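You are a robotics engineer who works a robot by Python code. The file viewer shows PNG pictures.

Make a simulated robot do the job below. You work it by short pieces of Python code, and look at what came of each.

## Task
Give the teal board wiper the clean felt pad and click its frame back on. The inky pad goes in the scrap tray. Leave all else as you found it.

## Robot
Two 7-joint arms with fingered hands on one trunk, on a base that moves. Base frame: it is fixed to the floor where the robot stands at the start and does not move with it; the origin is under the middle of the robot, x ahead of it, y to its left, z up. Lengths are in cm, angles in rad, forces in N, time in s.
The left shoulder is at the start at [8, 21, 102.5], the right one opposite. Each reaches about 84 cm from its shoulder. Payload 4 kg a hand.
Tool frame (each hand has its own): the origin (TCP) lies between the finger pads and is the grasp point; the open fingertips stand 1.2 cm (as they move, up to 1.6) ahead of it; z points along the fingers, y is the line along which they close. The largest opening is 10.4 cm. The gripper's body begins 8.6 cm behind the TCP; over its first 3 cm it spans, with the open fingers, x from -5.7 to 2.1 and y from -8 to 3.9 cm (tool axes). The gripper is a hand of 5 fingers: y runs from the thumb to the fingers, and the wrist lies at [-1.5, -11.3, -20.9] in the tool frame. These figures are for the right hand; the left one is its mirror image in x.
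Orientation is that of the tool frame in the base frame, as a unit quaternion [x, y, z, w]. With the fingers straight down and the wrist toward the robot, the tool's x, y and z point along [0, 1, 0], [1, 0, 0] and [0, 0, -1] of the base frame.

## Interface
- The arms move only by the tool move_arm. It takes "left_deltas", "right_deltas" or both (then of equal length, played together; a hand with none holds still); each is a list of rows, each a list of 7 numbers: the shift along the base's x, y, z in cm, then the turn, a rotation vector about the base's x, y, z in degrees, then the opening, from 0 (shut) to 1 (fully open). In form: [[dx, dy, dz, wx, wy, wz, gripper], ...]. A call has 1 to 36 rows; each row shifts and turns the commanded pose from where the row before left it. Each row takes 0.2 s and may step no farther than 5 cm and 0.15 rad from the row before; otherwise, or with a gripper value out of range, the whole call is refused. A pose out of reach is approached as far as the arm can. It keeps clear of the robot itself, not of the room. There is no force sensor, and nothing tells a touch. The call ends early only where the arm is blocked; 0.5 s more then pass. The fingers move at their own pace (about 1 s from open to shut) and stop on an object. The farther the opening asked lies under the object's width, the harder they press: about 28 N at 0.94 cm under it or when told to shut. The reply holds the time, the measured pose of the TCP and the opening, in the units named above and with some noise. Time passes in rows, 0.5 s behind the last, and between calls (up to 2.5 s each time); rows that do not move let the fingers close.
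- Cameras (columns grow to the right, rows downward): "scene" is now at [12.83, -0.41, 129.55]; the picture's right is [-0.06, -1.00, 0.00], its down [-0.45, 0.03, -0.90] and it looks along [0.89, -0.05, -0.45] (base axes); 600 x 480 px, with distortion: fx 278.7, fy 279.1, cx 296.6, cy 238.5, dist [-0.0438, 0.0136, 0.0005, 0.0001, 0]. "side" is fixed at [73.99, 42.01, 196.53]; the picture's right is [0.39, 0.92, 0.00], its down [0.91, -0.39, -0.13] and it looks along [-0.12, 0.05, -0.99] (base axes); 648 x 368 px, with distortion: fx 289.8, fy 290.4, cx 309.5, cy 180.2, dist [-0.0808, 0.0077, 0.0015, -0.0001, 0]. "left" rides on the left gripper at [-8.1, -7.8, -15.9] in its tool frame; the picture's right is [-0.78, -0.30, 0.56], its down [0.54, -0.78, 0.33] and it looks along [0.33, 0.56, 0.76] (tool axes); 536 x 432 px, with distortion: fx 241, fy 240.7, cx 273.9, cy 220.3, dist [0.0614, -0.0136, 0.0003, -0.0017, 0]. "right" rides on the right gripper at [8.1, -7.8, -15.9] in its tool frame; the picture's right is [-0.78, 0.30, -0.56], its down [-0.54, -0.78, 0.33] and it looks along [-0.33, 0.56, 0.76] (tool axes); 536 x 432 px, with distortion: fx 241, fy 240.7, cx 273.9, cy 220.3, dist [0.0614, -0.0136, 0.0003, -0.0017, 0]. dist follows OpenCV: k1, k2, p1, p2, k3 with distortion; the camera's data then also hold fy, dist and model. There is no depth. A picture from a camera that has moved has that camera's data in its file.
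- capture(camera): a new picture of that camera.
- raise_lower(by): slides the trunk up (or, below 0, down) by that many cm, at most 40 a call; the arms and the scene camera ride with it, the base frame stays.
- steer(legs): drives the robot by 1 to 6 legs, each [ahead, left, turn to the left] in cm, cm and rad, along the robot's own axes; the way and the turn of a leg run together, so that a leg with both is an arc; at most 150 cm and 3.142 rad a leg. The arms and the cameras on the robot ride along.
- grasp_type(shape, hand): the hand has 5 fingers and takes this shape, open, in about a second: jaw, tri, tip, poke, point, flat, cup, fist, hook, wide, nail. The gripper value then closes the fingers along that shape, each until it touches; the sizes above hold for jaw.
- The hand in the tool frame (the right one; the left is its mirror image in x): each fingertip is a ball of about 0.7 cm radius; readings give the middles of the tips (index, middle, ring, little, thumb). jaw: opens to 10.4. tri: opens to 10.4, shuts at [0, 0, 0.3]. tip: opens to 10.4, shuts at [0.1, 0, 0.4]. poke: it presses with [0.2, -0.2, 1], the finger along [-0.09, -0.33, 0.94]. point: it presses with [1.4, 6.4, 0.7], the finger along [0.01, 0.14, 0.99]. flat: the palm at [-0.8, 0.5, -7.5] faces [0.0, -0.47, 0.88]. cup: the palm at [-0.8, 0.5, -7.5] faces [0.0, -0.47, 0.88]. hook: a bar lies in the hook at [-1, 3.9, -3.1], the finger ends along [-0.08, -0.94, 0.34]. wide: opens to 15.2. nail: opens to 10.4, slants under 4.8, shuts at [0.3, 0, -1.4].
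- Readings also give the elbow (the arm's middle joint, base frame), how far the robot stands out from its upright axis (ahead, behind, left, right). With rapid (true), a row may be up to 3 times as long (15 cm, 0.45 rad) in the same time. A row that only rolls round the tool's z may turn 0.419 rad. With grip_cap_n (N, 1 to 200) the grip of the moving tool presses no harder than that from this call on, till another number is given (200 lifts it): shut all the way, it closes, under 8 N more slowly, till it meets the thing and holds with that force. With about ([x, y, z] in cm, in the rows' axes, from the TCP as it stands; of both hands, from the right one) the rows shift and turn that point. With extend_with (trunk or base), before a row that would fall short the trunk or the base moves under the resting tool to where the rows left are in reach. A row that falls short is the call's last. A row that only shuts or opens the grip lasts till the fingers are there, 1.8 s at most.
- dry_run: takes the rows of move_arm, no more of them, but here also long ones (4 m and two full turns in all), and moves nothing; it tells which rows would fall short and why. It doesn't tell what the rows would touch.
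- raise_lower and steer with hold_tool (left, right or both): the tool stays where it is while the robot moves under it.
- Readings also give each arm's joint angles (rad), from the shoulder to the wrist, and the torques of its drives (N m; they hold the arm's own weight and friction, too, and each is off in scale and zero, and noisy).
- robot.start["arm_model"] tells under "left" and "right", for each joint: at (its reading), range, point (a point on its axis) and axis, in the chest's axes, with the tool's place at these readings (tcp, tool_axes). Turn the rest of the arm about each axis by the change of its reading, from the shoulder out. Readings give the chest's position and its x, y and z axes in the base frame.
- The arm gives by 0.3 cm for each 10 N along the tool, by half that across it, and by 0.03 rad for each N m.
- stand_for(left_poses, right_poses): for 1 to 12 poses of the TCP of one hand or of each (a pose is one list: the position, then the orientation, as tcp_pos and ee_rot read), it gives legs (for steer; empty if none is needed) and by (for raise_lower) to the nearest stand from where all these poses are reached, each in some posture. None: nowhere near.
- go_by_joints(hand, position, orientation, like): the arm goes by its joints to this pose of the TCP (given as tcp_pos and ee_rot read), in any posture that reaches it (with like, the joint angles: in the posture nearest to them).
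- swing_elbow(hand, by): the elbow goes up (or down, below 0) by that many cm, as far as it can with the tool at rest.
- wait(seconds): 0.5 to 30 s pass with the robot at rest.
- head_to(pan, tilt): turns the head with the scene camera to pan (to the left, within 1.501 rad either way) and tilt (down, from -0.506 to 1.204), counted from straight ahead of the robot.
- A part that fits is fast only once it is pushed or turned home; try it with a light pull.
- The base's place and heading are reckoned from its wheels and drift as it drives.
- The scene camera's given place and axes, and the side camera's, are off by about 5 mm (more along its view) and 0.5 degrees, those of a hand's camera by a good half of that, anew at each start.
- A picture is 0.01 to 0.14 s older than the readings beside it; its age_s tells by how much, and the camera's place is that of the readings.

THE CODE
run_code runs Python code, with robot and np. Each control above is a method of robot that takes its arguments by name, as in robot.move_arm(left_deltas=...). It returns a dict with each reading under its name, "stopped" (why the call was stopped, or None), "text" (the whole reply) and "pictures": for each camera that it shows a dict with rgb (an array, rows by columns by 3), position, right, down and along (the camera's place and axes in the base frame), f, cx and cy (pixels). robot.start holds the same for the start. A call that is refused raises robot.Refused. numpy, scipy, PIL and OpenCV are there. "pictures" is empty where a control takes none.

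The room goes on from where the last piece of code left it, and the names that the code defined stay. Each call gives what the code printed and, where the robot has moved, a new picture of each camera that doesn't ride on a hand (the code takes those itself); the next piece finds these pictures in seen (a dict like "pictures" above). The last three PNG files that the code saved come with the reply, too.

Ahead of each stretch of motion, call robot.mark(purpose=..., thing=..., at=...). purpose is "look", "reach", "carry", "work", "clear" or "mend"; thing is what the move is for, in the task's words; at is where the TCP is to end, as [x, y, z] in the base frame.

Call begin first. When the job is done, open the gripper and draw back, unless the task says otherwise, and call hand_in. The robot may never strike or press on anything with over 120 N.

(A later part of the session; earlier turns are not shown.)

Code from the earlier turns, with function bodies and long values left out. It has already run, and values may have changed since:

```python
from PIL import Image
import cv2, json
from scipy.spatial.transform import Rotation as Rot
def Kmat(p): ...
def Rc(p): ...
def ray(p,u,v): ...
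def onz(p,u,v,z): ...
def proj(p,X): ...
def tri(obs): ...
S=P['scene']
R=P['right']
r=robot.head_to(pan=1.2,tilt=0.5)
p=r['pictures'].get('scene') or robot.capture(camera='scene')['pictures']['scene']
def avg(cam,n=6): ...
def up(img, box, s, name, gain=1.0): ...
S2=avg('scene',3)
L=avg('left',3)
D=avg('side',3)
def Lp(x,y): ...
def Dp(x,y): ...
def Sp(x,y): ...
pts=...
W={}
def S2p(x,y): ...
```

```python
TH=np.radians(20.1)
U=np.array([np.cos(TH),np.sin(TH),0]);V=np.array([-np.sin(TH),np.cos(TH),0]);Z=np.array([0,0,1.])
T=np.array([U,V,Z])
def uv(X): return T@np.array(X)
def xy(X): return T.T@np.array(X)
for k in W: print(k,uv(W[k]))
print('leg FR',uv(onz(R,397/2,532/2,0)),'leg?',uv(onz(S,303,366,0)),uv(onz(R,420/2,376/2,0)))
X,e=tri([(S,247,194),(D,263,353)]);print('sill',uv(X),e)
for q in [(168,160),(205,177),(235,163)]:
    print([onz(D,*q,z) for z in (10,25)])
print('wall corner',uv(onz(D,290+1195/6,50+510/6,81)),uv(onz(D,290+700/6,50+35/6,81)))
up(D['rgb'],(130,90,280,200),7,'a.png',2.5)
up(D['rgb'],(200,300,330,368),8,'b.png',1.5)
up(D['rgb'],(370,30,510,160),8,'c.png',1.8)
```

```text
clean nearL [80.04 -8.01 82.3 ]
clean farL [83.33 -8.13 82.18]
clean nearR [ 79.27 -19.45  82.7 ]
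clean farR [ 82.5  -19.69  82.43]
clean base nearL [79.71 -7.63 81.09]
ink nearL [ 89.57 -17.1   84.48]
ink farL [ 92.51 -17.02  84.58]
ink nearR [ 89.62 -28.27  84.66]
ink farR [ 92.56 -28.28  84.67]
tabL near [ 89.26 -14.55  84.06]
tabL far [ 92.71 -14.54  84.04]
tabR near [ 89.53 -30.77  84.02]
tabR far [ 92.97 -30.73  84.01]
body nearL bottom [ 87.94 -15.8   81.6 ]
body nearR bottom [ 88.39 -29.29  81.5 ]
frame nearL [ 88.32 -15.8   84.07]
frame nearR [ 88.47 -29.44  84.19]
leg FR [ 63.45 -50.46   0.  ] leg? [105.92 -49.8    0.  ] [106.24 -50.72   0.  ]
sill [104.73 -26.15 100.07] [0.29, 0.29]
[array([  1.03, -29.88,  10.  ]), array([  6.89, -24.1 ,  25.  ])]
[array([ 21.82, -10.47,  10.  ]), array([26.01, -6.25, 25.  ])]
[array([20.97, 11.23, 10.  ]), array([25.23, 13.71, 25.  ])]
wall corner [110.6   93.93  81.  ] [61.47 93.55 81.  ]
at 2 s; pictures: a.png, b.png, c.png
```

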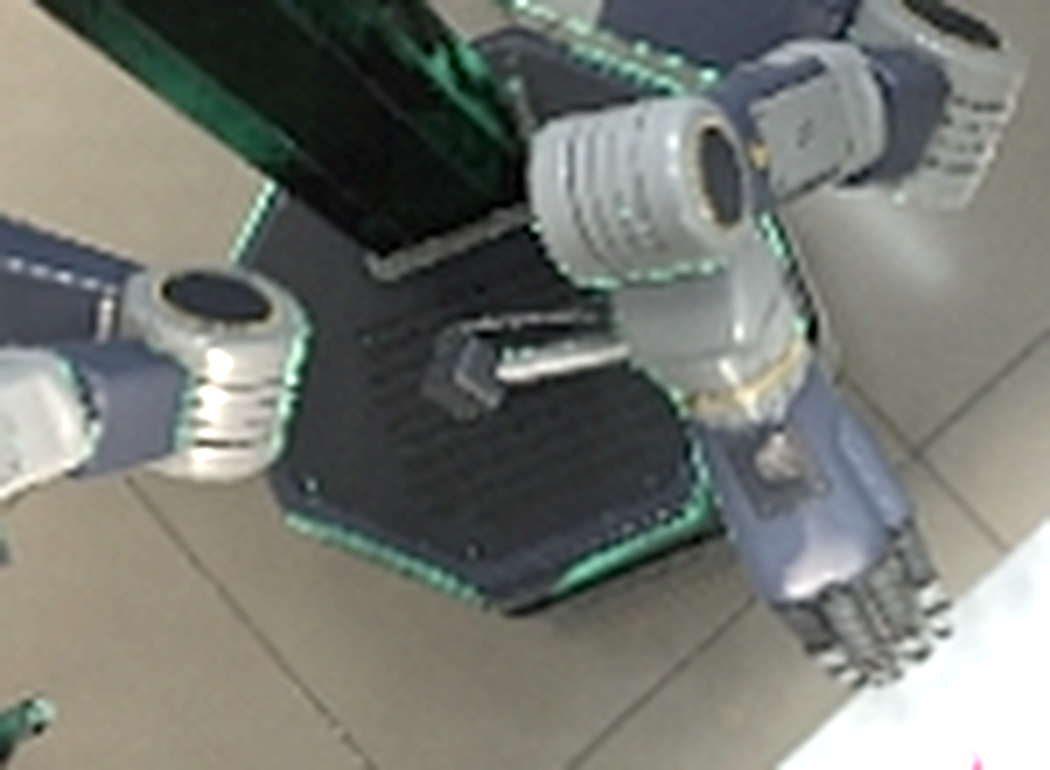

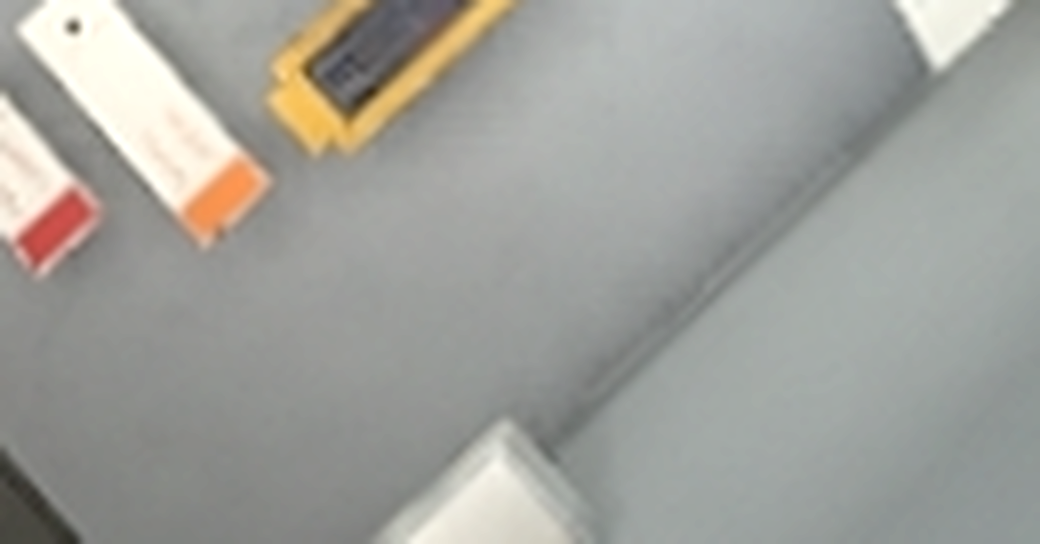

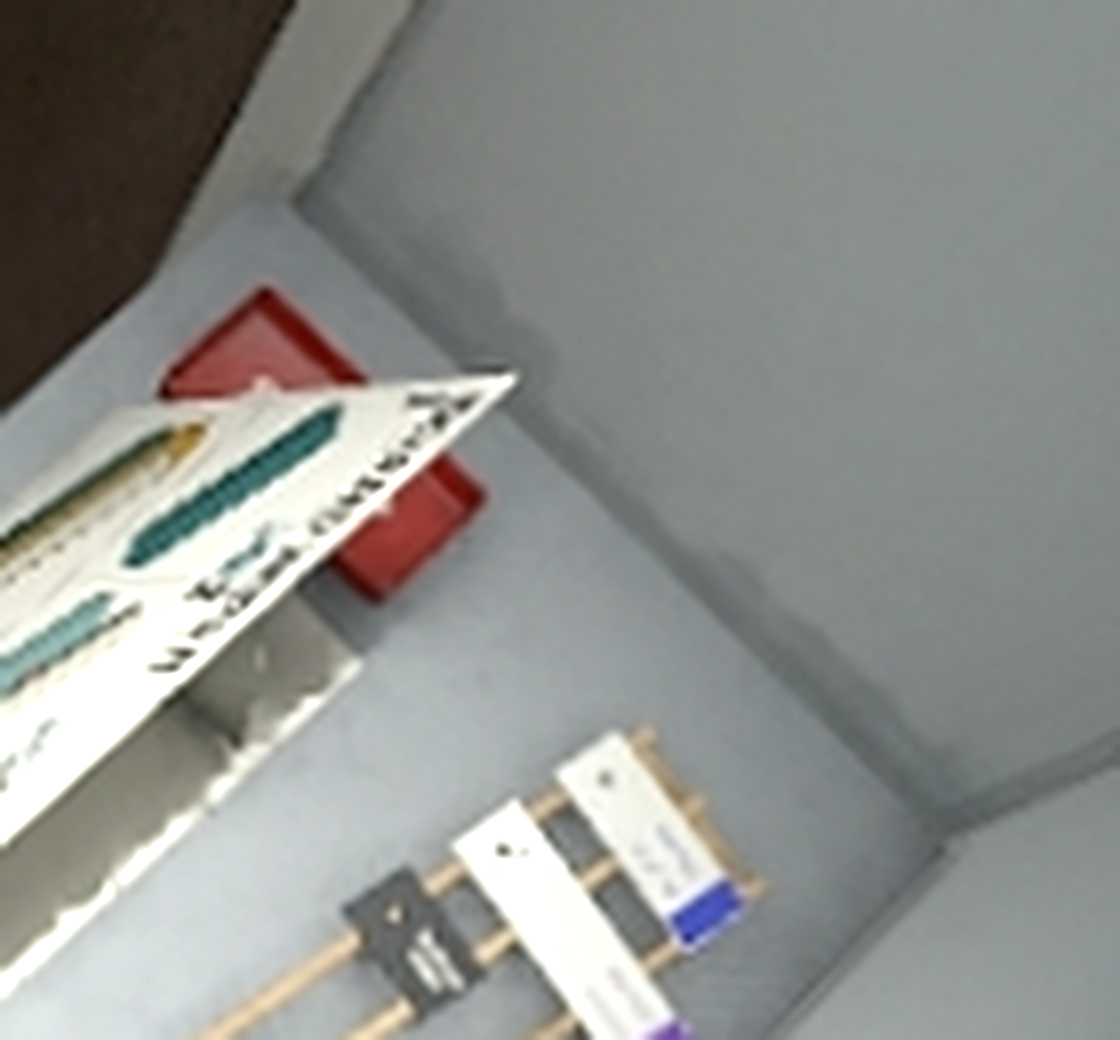

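```python
def leg_to(cur,tx,ty,th):
    x,y,h=cur; d=np.array([tx-x,ty-y]); c,s=np.cos(h),np.sin(h)
    d=np.array([c*d[0]+s*d[1],-s*d[0]+c*d[1]]); t=th-h
    if abs(t)>1e-4:
        M=np.array([[np.sin(t),-(1-np.cos(t))],[1-np.cos(t),np.sin(t)]])/t; d=np.linalg.solve(M,d)
    return [float(d[0]),float(d[1]),float(t)]
st=xy([34,-20,0])
robot.mark(purpose="reach",thing="teal board wiper",at=[float(a) for a in xy([82.5,-31.4,97.8])])
r=robot.head_to(pan=0.0,tilt=0.85)
r=robot.raise_lower(by=18,hold_tool='both');print(r['stopped'])
lg=leg_to(r['robot x, y, heading'],st[0],st[1],TH);print(lg)
r=robot.steer(legs=[lg]);print(r['text'])
```

```text
None
[36.891867831708645, -14.128585342121507, 0.3488111796508603]
t: 9.6
left_tcp_pos: [76.47, 36.99, 99.98]
left_ee_rot: [0.573, 0.819, -0.001, 0.001]
left_gripper_width: 10.37
left_shape: jaw
left_fingertips: [[-0.61, 5.83, 0.34], [1.09, 5.89, 0.32], [2.87, 5.98, 0.02], [4.31, 5.67, -1.99], [-0.04, -5.9, 0.19]]
left_joint angles: [0.92, 0.86, -0.834, 1.857, 0.642, -1.691, 0.274]
left_joint torques: [-1.86, 10.75, 3.53, 3.34, -0.26, 0.94, 0.01]
left_elbow: [43.78, 36.27, 99.61]
right_tcp_pos: [87.74, -1.66, 97.81]
right_ee_rot: [0.574, 0.819, 0.0, 0.002]
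right_gripper_width: 10.38
right_shape: jaw
right_fingertips: [[0.62, 5.79, 0.27], [-1.05, 5.93, 0.39], [-2.8, 5.88, 0.06], [-4.33, 5.69, -1.86], [0.02, -5.89, 0.2]]
right_joint angles: [-1.031, 0.792, 0.97, 1.969, -0.625, -1.662, -0.321]
right_joint torques: [0.3, 9.47, -2.95, 3.05, 0.31, 0.9, 0.05]
right_elbow: [55.7, -3.87, 98.66]
trunk travel left (down, up): [-57.9, 26.1]
robot x, y, heading: [38.63, -7.6, 0.351]
stands out: [58.5, 27.0, 46.5, 30.0]
chest position: [38.58, -7.24, 120.33]
chest axes: [[0.9396, 0.3423, -0.001], [-0.3423, 0.9396, -0.0015], [0.0005, 0.0018, 1.0]]
head pan, tilt: [0.002, 0.85]
at 10 s; pictures: scene, side
```

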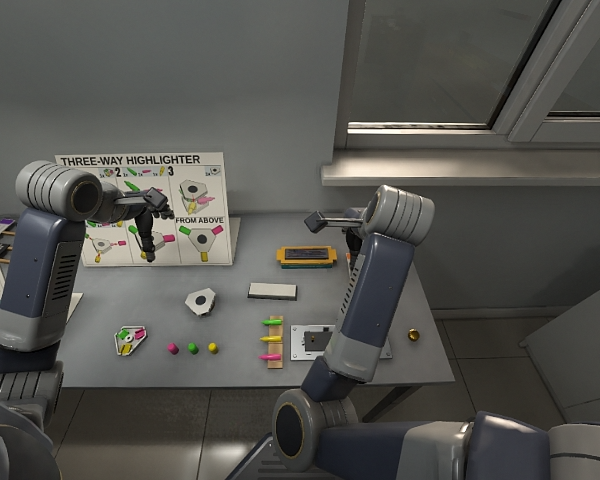

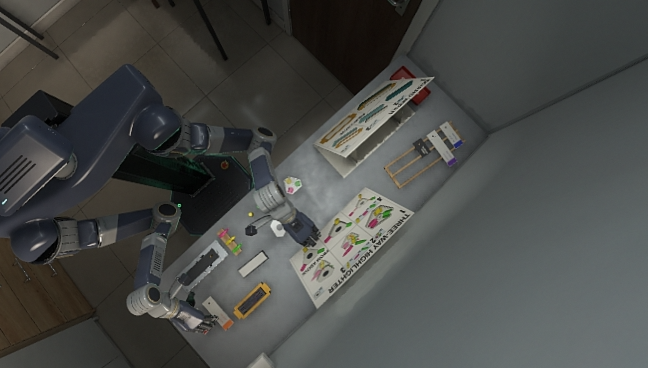

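```python
R1=avg('right',4);L1=avg('left',4);S1=avg('scene',4)
up(R1['rgb'],(0,0,536,432),2,'a.png',1.2)
up(L1['rgb'],(0,0,536,432),2,'b.png',1.2)
up(S1['rgb'],(235,230,365,315),9,'c.png',1.2)
c=xy([91,-22.7,84]);print(proj(R1,c),proj(L1,c))
```

```text
[[180.13 190.13]] [[598.7   85.32]]
at 10 s; pictures: a.png, b.png, c.png
```

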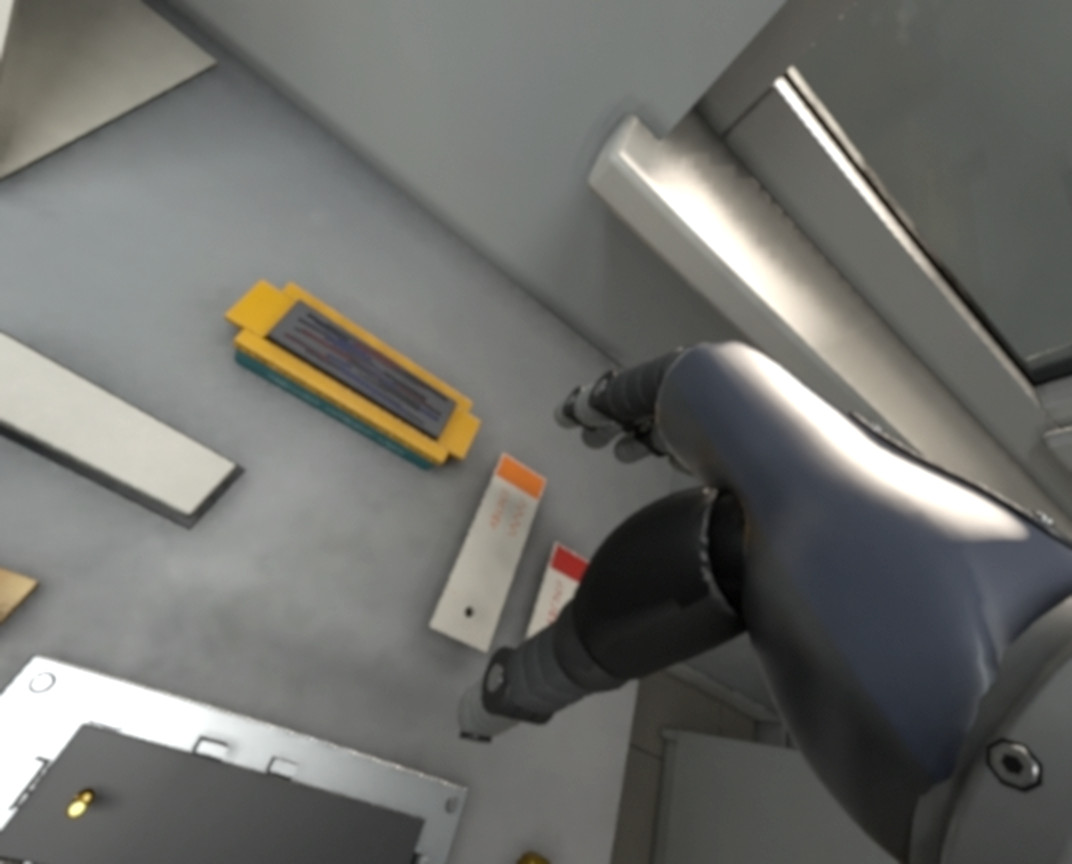

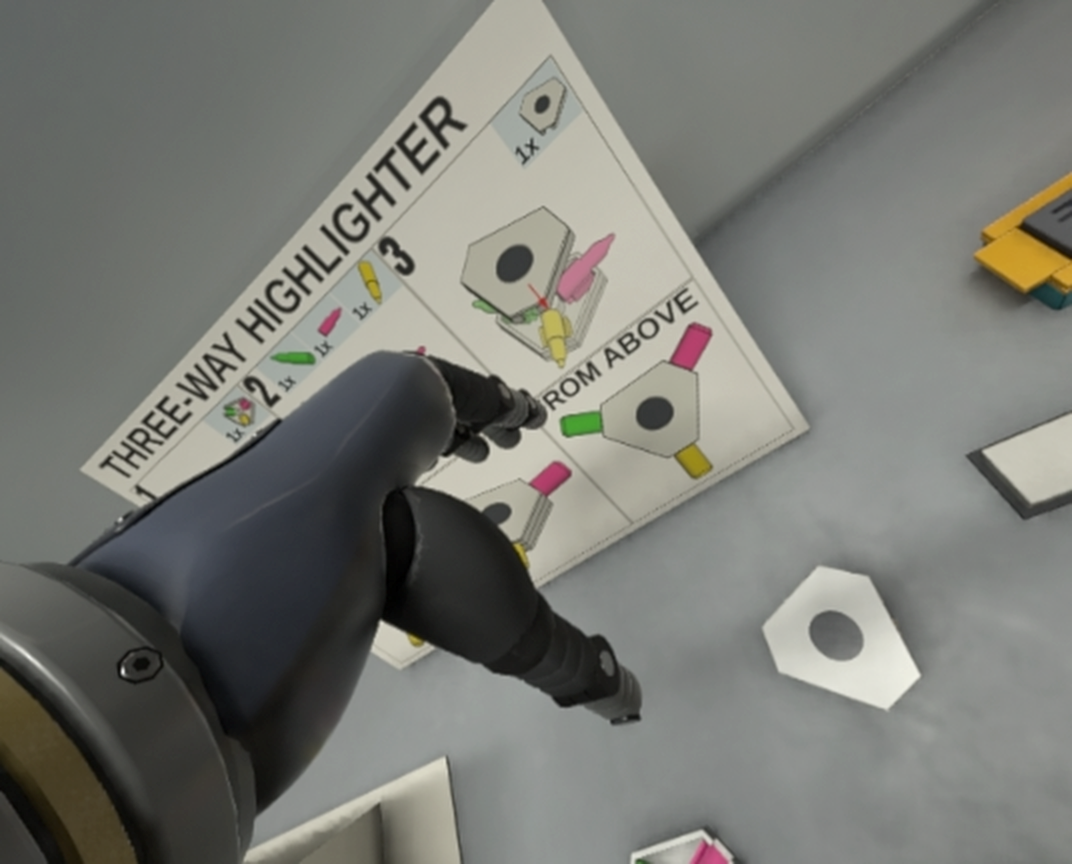

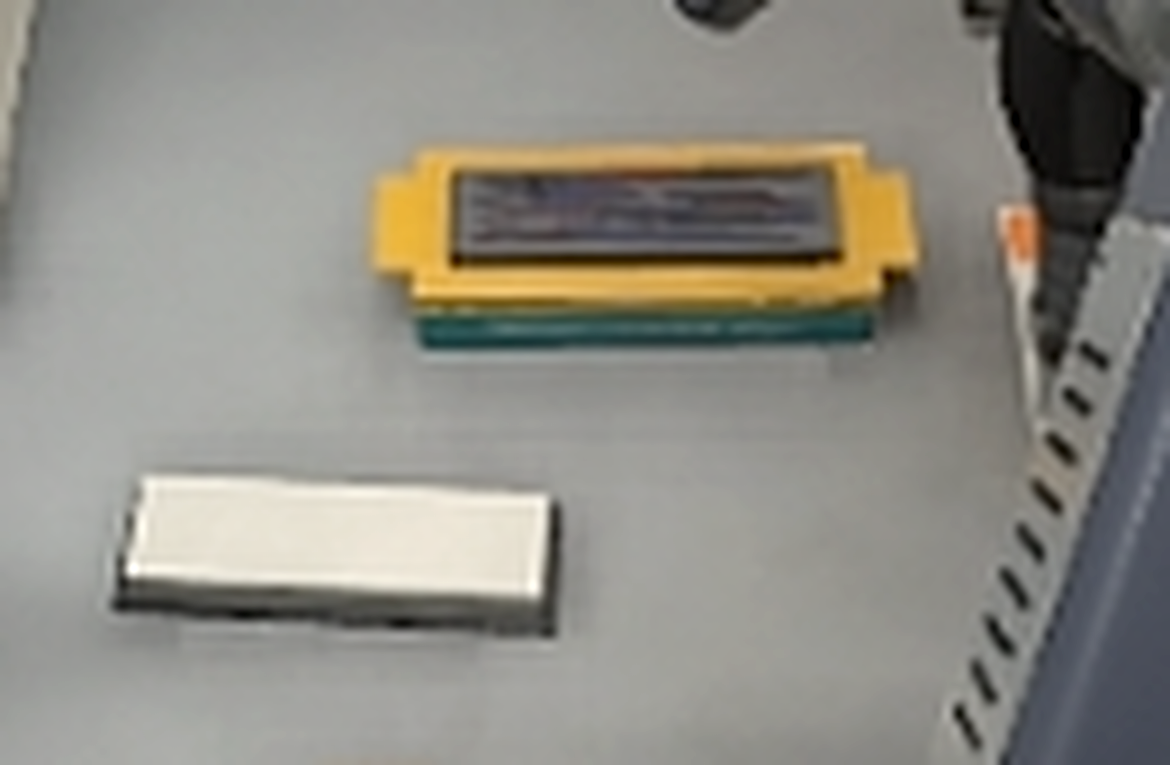

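```python
up(R1['rgb'],(105,130,250,245),9,'a.png',1.3)
up(L1['rgb'],(476,75,536,165),12,'b.png',1.5)
up(R['rgb'],(160,0,270,70),11,'c.png',1.6)
```

```text
at 10 s; pictures: a.png, b.png, c.png
```

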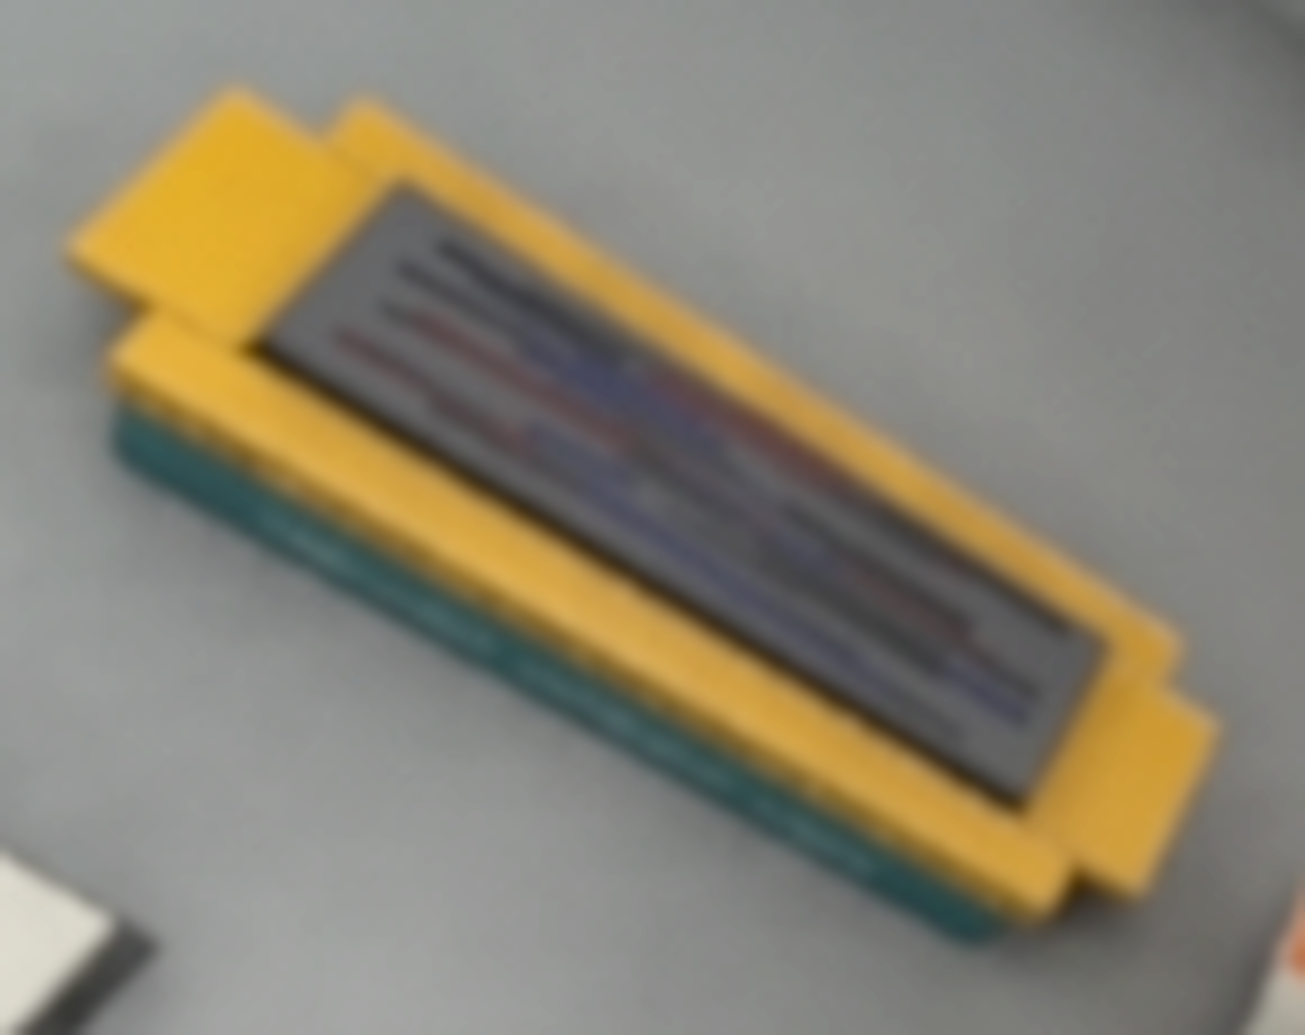

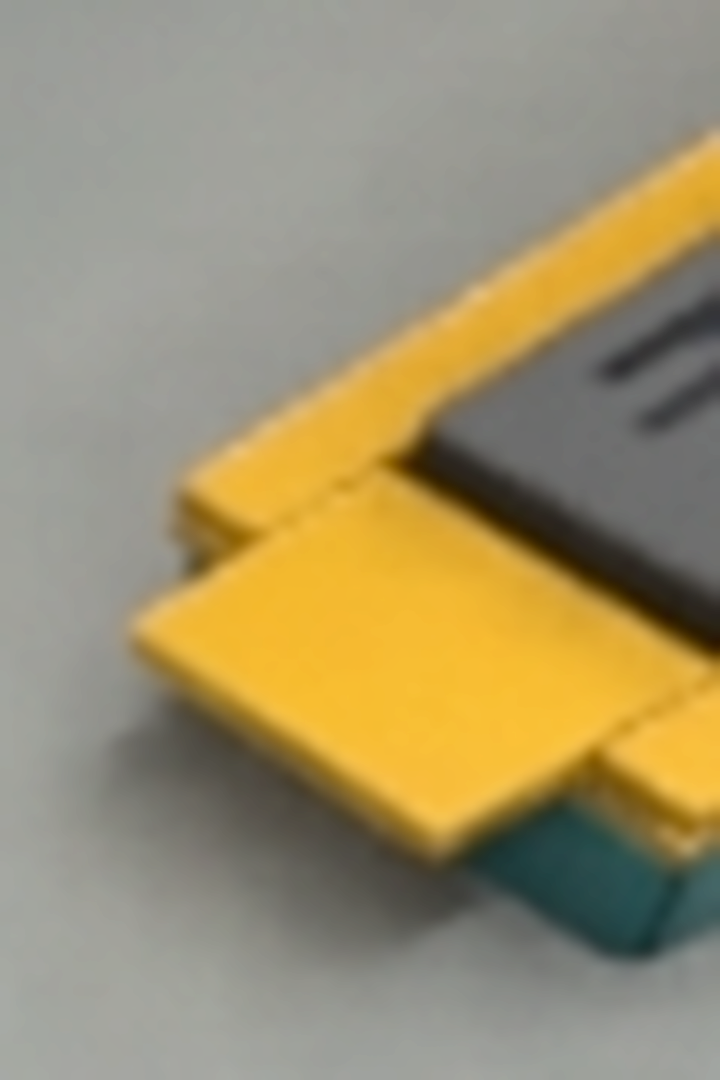

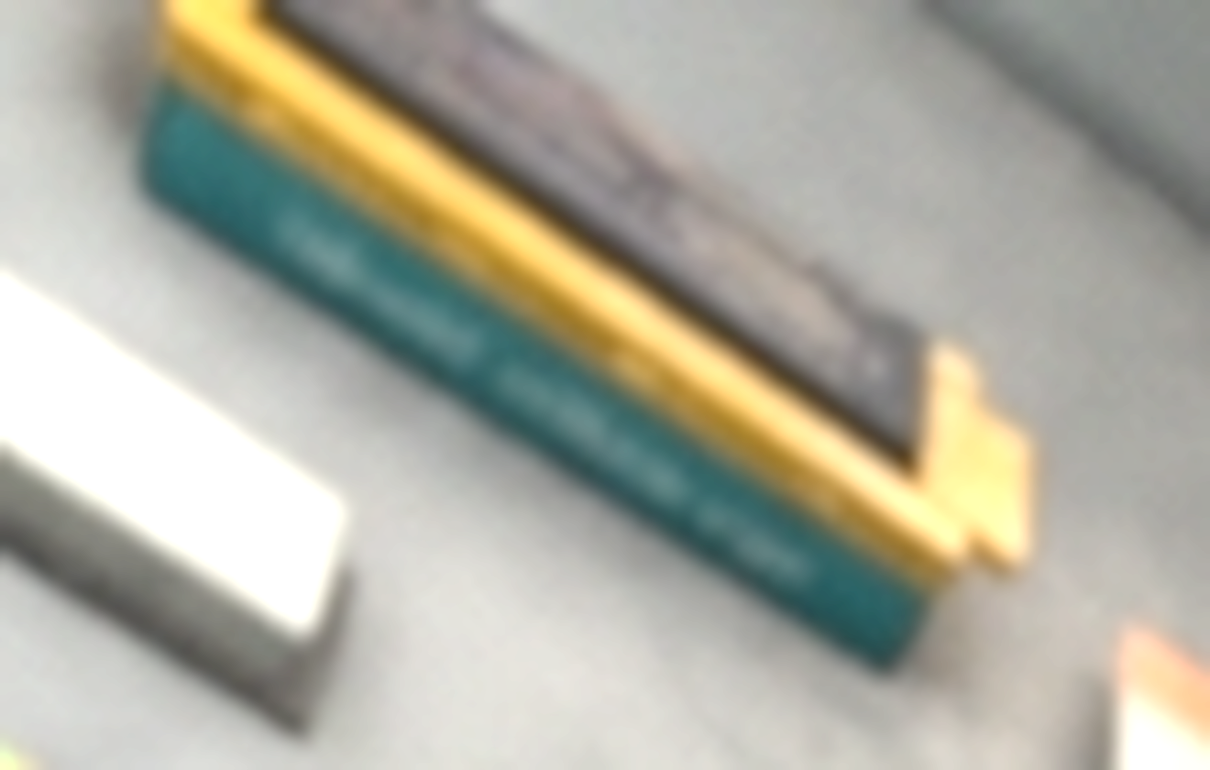

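```python
def zp(p,x0,y0,s): return lambda x,y:(p,x0+(x+.5)/s-.5,y0+(y+.5)/s-.5)
a=zp(R1,105,130,9);b=zp(L1,476,75,12);c=zp(S1,235,230,9)
pts={
'tabL far':[a(234,84),b(128,628),c(375,175)],
'tabL near':[a(62,250),b(435,845),c(371,268)],
'frame farL':[a(363,92),b(178,490),c(416,148)],
'frame nearL':[a(103,358),b(693,815),c(411,295)],
'ink farL':[a(403,178),b(420,425),c(455,171)],
'ink nearL':[a(262,340),c(453,255)],
'ink farR':[a(1112,643),c(832,166)],
'ink nearR':[a(1022,797),c(840,252)],
'tabR far':[a(1222,724),c(912,169)],
'tabR near':[a(1142,895),c(921,264)],
'frame farR':[a(1184,640),c(866,142)],
'frame nearR':[a(1045,918),c(883,291)],
}
for k,o in pts.items():
    X,e=tri(o);print(k,uv(X),e, 'R only',uv(onz(*o[0],84.6 if 'ink' in k else 84.1)))
print('clean nearR top',uv(onz(*(R1,190/2,515/2),82.3)),uv(onz(*(R1,237/2,465/2),82.3)))
print('tags', [uv(onz(R1,x/2,y/2,82.)) for x,y in [(503,453),(546,478),(430,627),(486,651)]])
```

```text
tabL far [ 93.52 -14.66  84.  ] [0.17, 0.04, 0.19] R only [ 93.34 -14.85  84.1 ]
tabL near [ 90.06 -14.69  83.89] [0.18, 0.08, 0.17] R only [ 89.8  -14.89  84.1 ]
frame farL [ 94.57 -15.82  84.  ] [0.13, 0.04, 0.15] R only [ 94.42 -15.97  84.1 ]
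frame nearL [ 89.07 -15.89  83.92] [0.19, 0.14, 0.13] R only [ 88.79 -16.04  84.1 ]
ink farL [ 93.5  -17.03  84.34] [0.08, 0.07, 0.07] R only [ 93.25 -17.15  84.6 ]
ink nearL [ 90.21 -17.09  84.27] [0.14, 0.14] R only [ 89.93 -17.27  84.6 ]
ink farR [ 92.35 -28.36  86.06] [0.06, 0.06] R only [ 93.34 -28.67  84.6 ]
ink nearR [ 89.81 -28.47  85.15] [0.04, 0.04] R only [ 90.12 -28.6   84.6 ]
tabR far [ 92.95 -30.79  85.09] [0.08, 0.08] R only [ 93.55 -30.97  84.1 ]
tabR near [ 89.78 -30.9   84.6 ] [0.01, 0.01] R only [ 90.06 -31.04  84.1 ]
frame farR [ 92.88 -29.3   86.49] [0.03, 0.03] R only [ 94.52 -29.77  84.1 ]
frame nearR [ 88.18 -29.56  85.42] [0.02, 0.02] R only [ 88.85 -29.86  84.1 ]
clean nearR top [ 79.79 -19.96  82.3 ] [ 83.13 -20.13  82.3 ]
tags [array([ 93.5 , -34.31,  82.  ]), array([ 93.75, -38.64,  82.  ]), array([ 79.72, -34.57,  82.  ]), array([ 79.86, -38.85,  82.  ])]
at 10 s; pictures: none, as the robot has not moved
```

```python
robot.mark(purpose="reach",thing="teal board wiper's frame",at=[float(a) for a in xy([91.7,-26.2,84.7])])
r=robot.grasp_type(shape='poke',hand='left')
r=robot.grasp_type(shape='tri',hand='right')
print(r['text'])
L2=avg('left',2);R2=avg('right',2)
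up(L2['rgb'],(0,0,536,432),2,'a.png',1.6);up(R2['rgb'],(0,0,536,432),2,'b.png',1.6)
```

```text
t: 12.1
left_tcp_pos: [76.66, 36.96, 99.89]
left_ee_rot: [0.573, 0.819, -0.001, 0.0]
left_gripper_width: 0.01
left_shape: poke
left_fingertips: [[-0.28, 0.0, 0.3], [0.87, -0.49, -4.74], [2.52, -0.69, -5.61], [3.79, -0.8, -6.13], [-0.65, -0.32, -4.07]]
left_joint angles: [0.918, 0.86, -0.836, 1.855, 0.642, -1.691, 0.274]
left_joint torques: [-1.35, 10.33, 3.89, 3.67, -0.14, 0.8, 0.04]
left_elbow: [43.78, 36.27, 99.61]
right_tcp_pos: [87.95, -1.64, 97.72]
right_ee_rot: [0.574, 0.819, -0.001, 0.0]
right_gripper_width: 10.2
right_shape: tri
right_fingertips: [[0.93, 5.8, 0.35], [-0.92, 5.83, 0.44], [-2.53, -0.76, -5.38], [-3.57, -0.88, -5.75], [0.02, -5.89, 0.2]]
right_joint angles: [-1.03, 0.792, 0.972, 1.965, -0.623, -1.662, -0.321]
right_joint torques: [-0.04, 8.86, -3.04, 3.43, 0.26, 0.71, 0.01]
right_elbow: [55.59, -3.85, 98.38]
trunk travel left (down, up): [-57.9, 26.1]
robot x, y, heading: [38.64, -7.6, 0.351]
stands out: [56.0, 27.0, 46.5, 30.0]
chest position: [38.84, -7.28, 120.4]
chest axes: [[0.9396, 0.3423, -0.0023], [-0.3423, 0.9396, -0.0011], [0.0018, 0.0018, 1.0]]
head pan, tilt: [0.002, 0.85]
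at 12 s; pictures: scene, side, a.png, b.png
```

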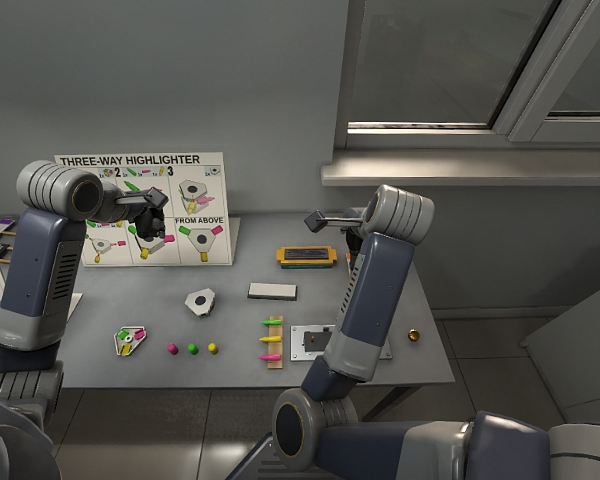

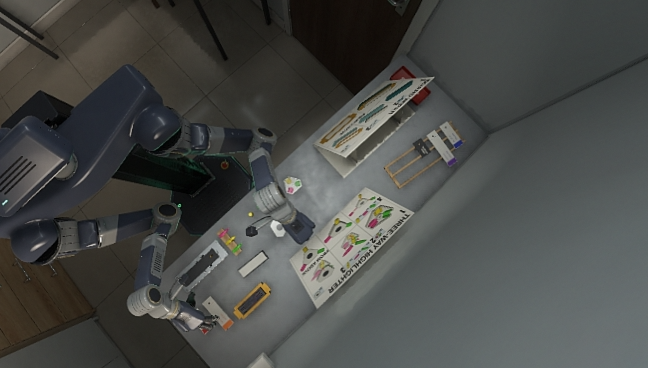

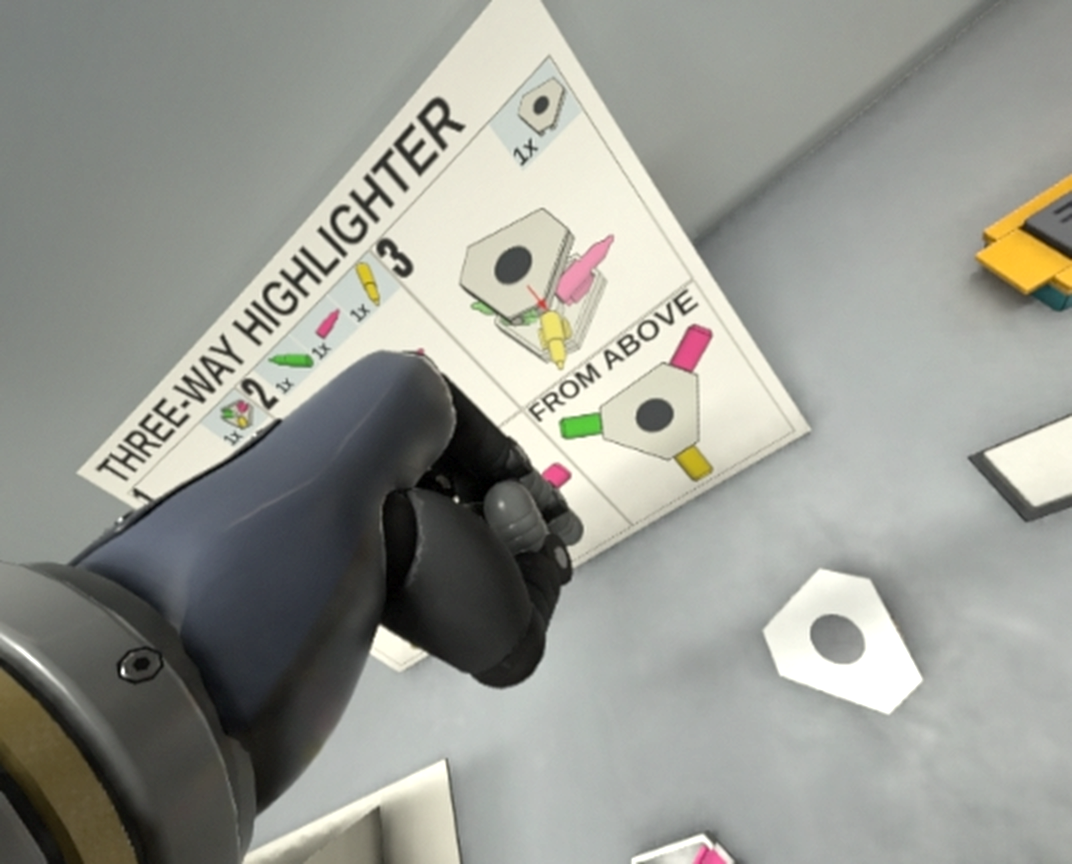

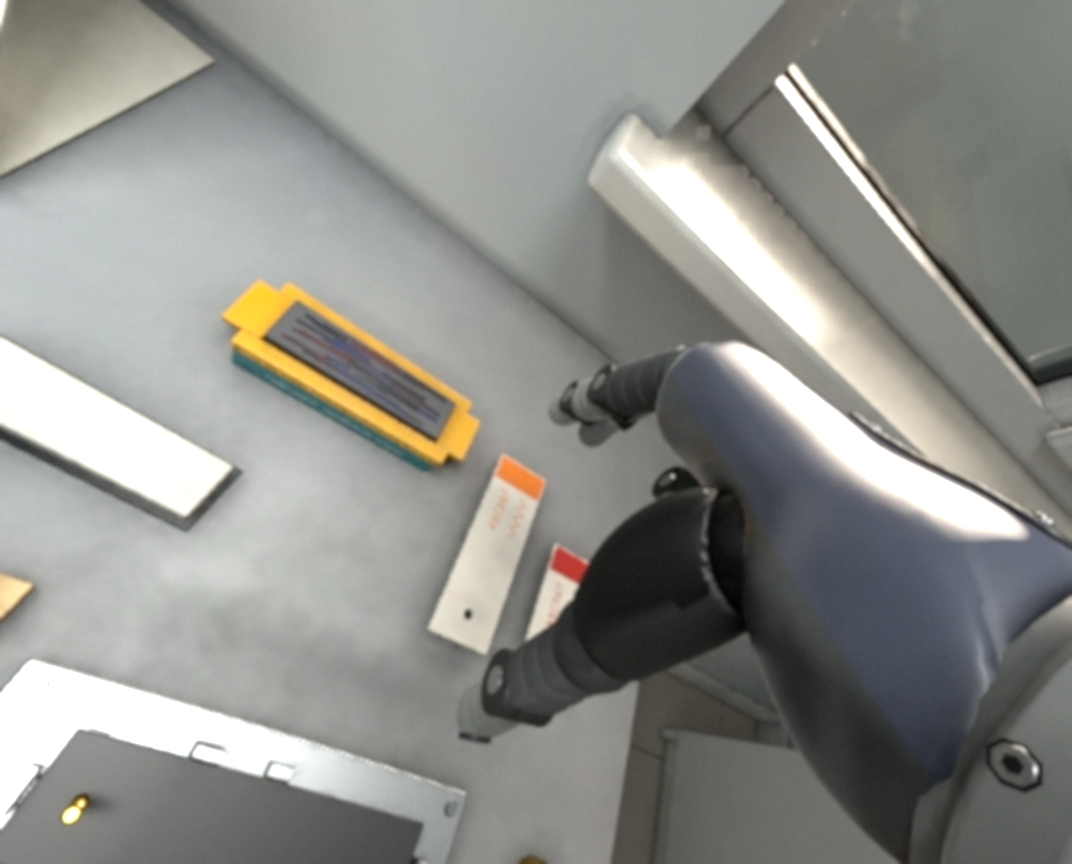

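```python
R0=np.array([[0,1,0],[1,0,0],[0,0,-1.]]).T   # tool axes as columns in table frame
def ori(yaw=0,pitch=0,roll=0):
    # table frame. pitch>0: fingers point forward (wrist lower); roll about closing axis
    return Rot.from_euler('z',yaw,degrees=True).as_matrix()@Rot.from_euler('y',-pitch,degrees=True).as_matrix()@Rot.from_euler('x',roll,degrees=True).as_matrix()@R0
def meas(r,h):
    return T@np.array(r[h+'_tcp_pos']), T@Rot.from_quat(r[h+'_ee_rot']).as_matrix()
def spheres(h,p,Rm,shape,op=6):
    s=[((-1.5,-11.3,-20.9),6.),((-1.5,-8.3,-16.9),4.6),((-1.5,-6,-13.9),4.3),((8.6,-8.6,-17),3.),((5,-8.6,-17),1.8)]
    for x in (0.2,-1.7,-3.6):
        s+=[((x,-2.5,-10.7),2.3),((x,0,-9.5),2.2),((x,2.2,-7.8),2.0)]
    if shape=='poke':
        s+=[((.25,0,.3),.75),((.4,.7,-1.5),.9),((.7,1.8,-3.5),1.),((.8,2.7,-5.5),1.2),((-1,2,-2.5),1.2),((-2.7,2,-3),1.2),((-4.3,1.5,-4),1.2),((.5,-3.5,-4.5),1.6),((.5,-3.5,-7),1.8),((.6,-1,-4),1.2)]
    else:
        o=op/2+.7
        for x in (.93,-.92): s+=[((x,o,.7),.75),((x,o+.6,-1.5),.9),((x,o*.5+2.5,-4),1.1)]
        s+=[((0,-o,.7),.8),((0,-o-.5,-2),1.1),((.4,-o*.5-2,-5),1.7),((.4,-3.5,-8),2.),((-2.7,2,-3),1.2),((-4.3,1.5,-4),1.2)]
    m=np.array([-1,1,1]) if h=='left' else np.ones(3)
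    return np.array([p+Rm@(np.array(c)*m) for c,_ in s]),np.array([q for _,q in s])
def gap(A,B):
    d=np.linalg.norm(A[0][:,None]-B[0][None],axis=2)-A[1][:,None]-B[1][None]; i=np.unravel_index(d.argmin(),d.shape); return round(d.min(),2),tuple(int(k) for k in i)
def cardgap(A):
    # highlighter card, front face from (u90.5,z81) to (u105.5,z107), v>-2.2
    out=[]
    for c,q in zip(*A):
        t=np.clip(((c[0]-90.5)*15+(c[2]-81)*26)/(15**2+26**2),0,1)
        out.append(np.linalg.norm([c[0]-90.5-15*t,c[2]-81-26*t,max(0,-2.2-c[1])])-q)
    return round(min(out),2)
pr=np.array([91.8,-26.3,84.65]);A=spheres('right',pr,ori(),'tri',7.4)
for yaw in (-90,-75,-60,-45):
  for pitch in (10,20,30):
    Rl=ori(yaw,pitch);pl=np.array([91.8,-21.7,84.4+.7])-Rl@np.array([-.28,0,.3])
    B=spheres('left',pl,Rl,'poke');print(yaw,pitch,gap(A,B),gap((A[0][:5],A[1][:5]),B),cardgap(B),B[0][0],B[0][3])
```

```text
-90 10 (np.float64(-0.49), (6, 7)) (np.float64(1.55), (3, 3)) 4.0 [ 93.58  -6.89 104.02] [ 83.48 -10.23 100.64]
-90 20 (np.float64(0.95), (6, 7)) (np.float64(4.15), (2, 7)) 1.58 [ 93.58  -3.83 101.16] [83.48 -7.7  98.42]
-90 30 (np.float64(1.69), (16, 19)) (np.float64(5.25), (2, 7)) -0.27 [93.58 -1.31 97.81] [83.48 -5.6  95.78]
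-75 10 (np.float64(-0.44), (6, 7)) (np.float64(-0.42), (3, 3)) 7.09 [ 89.69  -6.93 104.02] [ 80.79 -12.77 100.64]
-75 20 (np.float64(0.95), (6, 7)) (np.float64(2.61), (3, 3)) 5.6 [ 88.89  -3.98 101.16] [ 80.14 -10.33  98.42]
-75 30 (np.float64(2.14), (6, 17)) (np.float64(4.93), (2, 7)) 4.36 [88.24 -1.55 97.81] [79.6  -8.3  95.78]
-60 10 (np.float64(-1.2), (3, 3)) (np.float64(-1.2), (3, 3)) 10.5 [ 85.94  -7.98 104.02] [ 78.86 -15.92 100.64]
-60 20 (np.float64(0.9), (6, 7)) (np.float64(1.59), (3, 3)) 9.32 [ 84.41  -5.33 101.16] [ 77.6  -13.74  98.42]
-60 30 (np.float64(1.99), (6, 17)) (np.float64(3.9), (3, 2)) 8.14 [83.15 -3.16 97.81] [ 76.55 -11.92  95.78]
-45 10 (np.float64(-1.99), (3, 1)) (np.float64(-1.99), (3, 1)) 12.5 [ 82.59  -9.97 104.02] [ 77.8  -19.47 100.64]
-45 20 (np.float64(0.05), (3, 1)) (np.float64(0.05), (3, 1)) 11.79 [ 80.42  -7.81 101.16] [ 76.02 -17.68  98.42]
-45 30 (np.float64(1.83), (6, 17)) (np.float64(2.15), (3, 2)) 11.04 [78.64 -6.03 97.81] [ 74.53 -16.2   95.78]
at 12 s; pictures: none, as the robot has not moved
```

```python
from scipy.interpolate import PchipInterpolator
from scipy.spatial.transform import Slerp
last=robot.capture(camera='side')
print(list(last.keys()))
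if 'left_tcp_pos' not in last: last=r
CMD={h:list(meas(last,h))+[1.0] for h in ('left','right')}
def plan(h,wps,n,ease=True,start=None):
    # wps: list of (pos,R,grip) in table frame; returns rows
    c=start or CMD[h]
    Ps=[c[0]]+[np.array(w[0],float) for w in wps];Rs=[c[1]]+[w[1] for w in wps];Gs=[c[2]]+[w[2] for w in wps]
    d=[max(np.linalg.norm(Ps[i+1]-Ps[i])/5,Rot.from_matrix(Rs[i+1]@Rs[i].T).magnitude()/.15,1e-3)**.8 for i in range(len(wps))]
    s=np.r_[0,np.cumsum(d)];s/=s[-1]
    t=np.linspace(0,1,n+1)
    if ease: t=0.5*t+0.5*(1-np.cos(np.pi*t))/2
    t=np.clip(t,0,1)
    pp=PchipInterpolator(s,np.array(Ps))(t) if len(Ps)>2 else Ps[0]+np.outer(t,Ps[1]-Ps[0])
    rr=Slerp(s,Rot.from_matrix(np.array(Rs)))(t).as_matrix();gg=np.interp(t,s,Gs)
    rows=[]
    for i in range(n):
        dp=T.T@(pp[i+1]-pp[i]);w=T.T@Rot.from_matrix(rr[i+1]@rr[i].T).as_rotvec(degrees=True)
        rows.append([float(x) for x in list(dp)+list(w)+[np.clip(gg[i+1],0,1)]])
    return rows,pp,rr
def okrows(rows): return all(np.linalg.norm(q[:3])<4.9 and np.linalg.norm(q[3:6])<8.5 for q in rows)
def report(r):
    for h in ('left','right'):
        p,Rm=meas(r,h);e=Rot.from_matrix(Rm@CMD[h][1].T).as_rotvec(degrees=True)
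        print(h,'pos',p,'err',p-CMD[h][0],'rot err',e,'w',r[h+'_gripper_width'],'elbow',uv(r[h+'_elbow']))
        print('   tips',r[h+'_fingertips'],'\n   q',r[h+'_joint angles'],'tau',r[h+'_joint torques'])
    print('t',r['t'],'stopped',r['stopped'],'chest',uv(r['chest position']))
def go(left=None,right=None,n=None,dry=False,ease=True,quiet=False,**kw):
    global last
    tg={h:w for h,w in (('left',left),('right',right)) if w is not None}
    m=n or 2
    while True:
        pl={h:plan(h,w,m,ease) for h,w in tg.items()}
        if all(okrows(q[0]) for q in pl.values()): break
        m+=1
    args={h+'_deltas':q[0] for h,q in pl.items()}
    if dry:
        print(m,'rows',robot.dry_run(**args)['text']);return pl
    r=robot.move_arm(**args,**kw)
    for h,w in tg.items(): CMD[h]=[np.array(w[-1][0],float),w[-1][1],w[-1][2]]
    last=r
    if not quiet: report(r)
    elif r['stopped']: print('STOPPED',r['stopped'])
    return r
def mark(purpose,thing,p): robot.mark(purpose=purpose,thing=thing,at=[round(float(a),2) for a in xy(p)])
RL=ori(-75,25);RR=ori()
tipL=np.array([-.28,0,.3])
def pokeTCP(c): return np.array(c)+np.array([0,0,.7])-RL@tipL
wl=[(pokeTCP([91.8,-20.5,88.]),RL,1.)];wr=[([91.8,-26.5,88.3],RR,.75)]
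pl=go(left=wl,right=wr,dry=True)
for i in range(len(pl['left'][1])):
    B=spheres('left',pl['left'][1][i],pl['left'][2][i],'poke');A=spheres('right',pl['right'][1][i],pl['right'][2][i],'tri',8)
    print(i,gap(A,B),cardgap(B))
```

```text
['stopped', 'text', 'taken', 'pictures']
12 rows every row is in reach
left fingertips at the last pose, as now bent (base frame): [[93.3, 12.2, 88.8], [92.7, 14.9, 93.1], [93.7, 16.3, 93.7], [94.5, 17.3, 94.2], [91.7, 13.8, 92.6]]
right fingertips at the last pose, as now bent (base frame): [[100.3, 9.4, 88.1], [101.1, 7.7, 88.0], [95.4, 4.0, 93.7], [95.6, 2.9, 94.1], [89.7, 4.5, 88.2]]
0 (np.float64(17.17), (3, 3)) 12.78
1 (np.float64(16.2), (3, 3)) 12.19
2 (np.float64(15.04), (3, 3)) 11.41
3 (np.float64(13.82), (3, 3)) 10.33
4 (np.float64(12.62), (3, 3)) 9.11
5 (np.float64(11.52), (3, 3)) 7.8
6 (np.float64(10.49), (3, 3)) 6.48
7 (np.float64(9.5), (3, 3)) 6.11
8 (np.float64(8.53), (3, 3)) 7.45
9 (np.float64(7.58), (3, 3)) 8.12
10 (np.float64(6.28), (6, 17)) 8.01
11 (np.float64(4.3), (6, 17)) 7.26
12 (np.float64(2.9), (6, 17)) 6.57
at 12 s; pictures: scene, side
```

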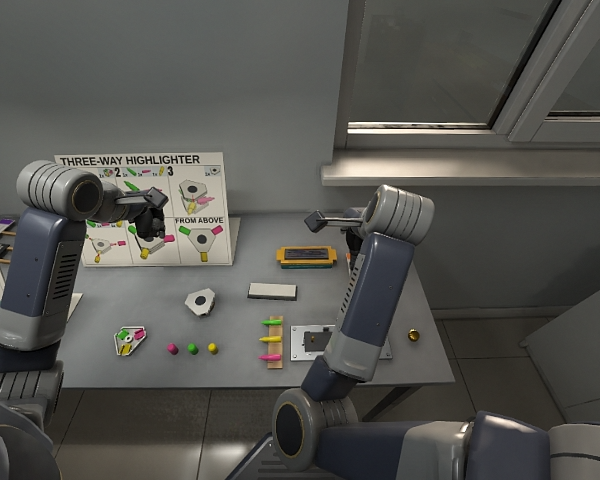

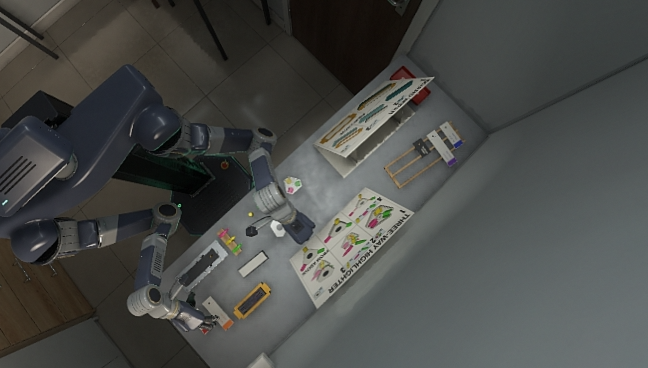

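```python
mark("reach","teal board wiper's frame",[91.8,-26.3,84.65])
r=go(left=wl,right=wr,n=14)
L3=avg('left',3);R3=avg('right',3)
up(L3['rgb'],(0,0,536,432),2,'a.png',1.3);up(R3['rgb'],(0,0,536,432),2,'b.png',1.3)
```

```text
left pos [ 91.93 -20.39  88.96] err [-0.1  -0.08 -0.01] rot err [0.27 0.06 0.18] w 0.01 elbow [60.73  9.57 99.04]
   tips [[-0.28, 0.0, 0.3], [0.87, -0.49, -4.74], [2.52, -0.69, -5.61], [3.79, -0.8, -6.13], [-0.65, -0.32, -4.07]] 
   q [0.372, 0.812, -0.845, 1.073, 1.524, -1.087, -1.162] tau [-1.37, 12.49, 3.79, 5.45, 1.12, 0.4, 0.05]
right pos [ 91.58 -26.52  88.44] err [-0.22 -0.02  0.14] rot err [-0.07  0.09 -0.15] w 7.85 elbow [ 52.16 -23.5   98.49]
   tips [[0.79, 4.6, 0.29], [-0.96, 4.64, 0.39], [-2.51, -0.77, -5.45], [-3.69, -0.76, -6.05], [-0.05, -4.58, 0.33]] 
   q [-0.946, 0.791, 0.983, 1.459, -0.602, -1.246, -0.112] tau [0.32, 11.51, -3.68, 4.86, 0.1, 0.69, -0.03]
t 16.2 stopped None chest [ 34.   -20.19 120.48]
at 16 s; pictures: scene, side, a.png, b.png
```

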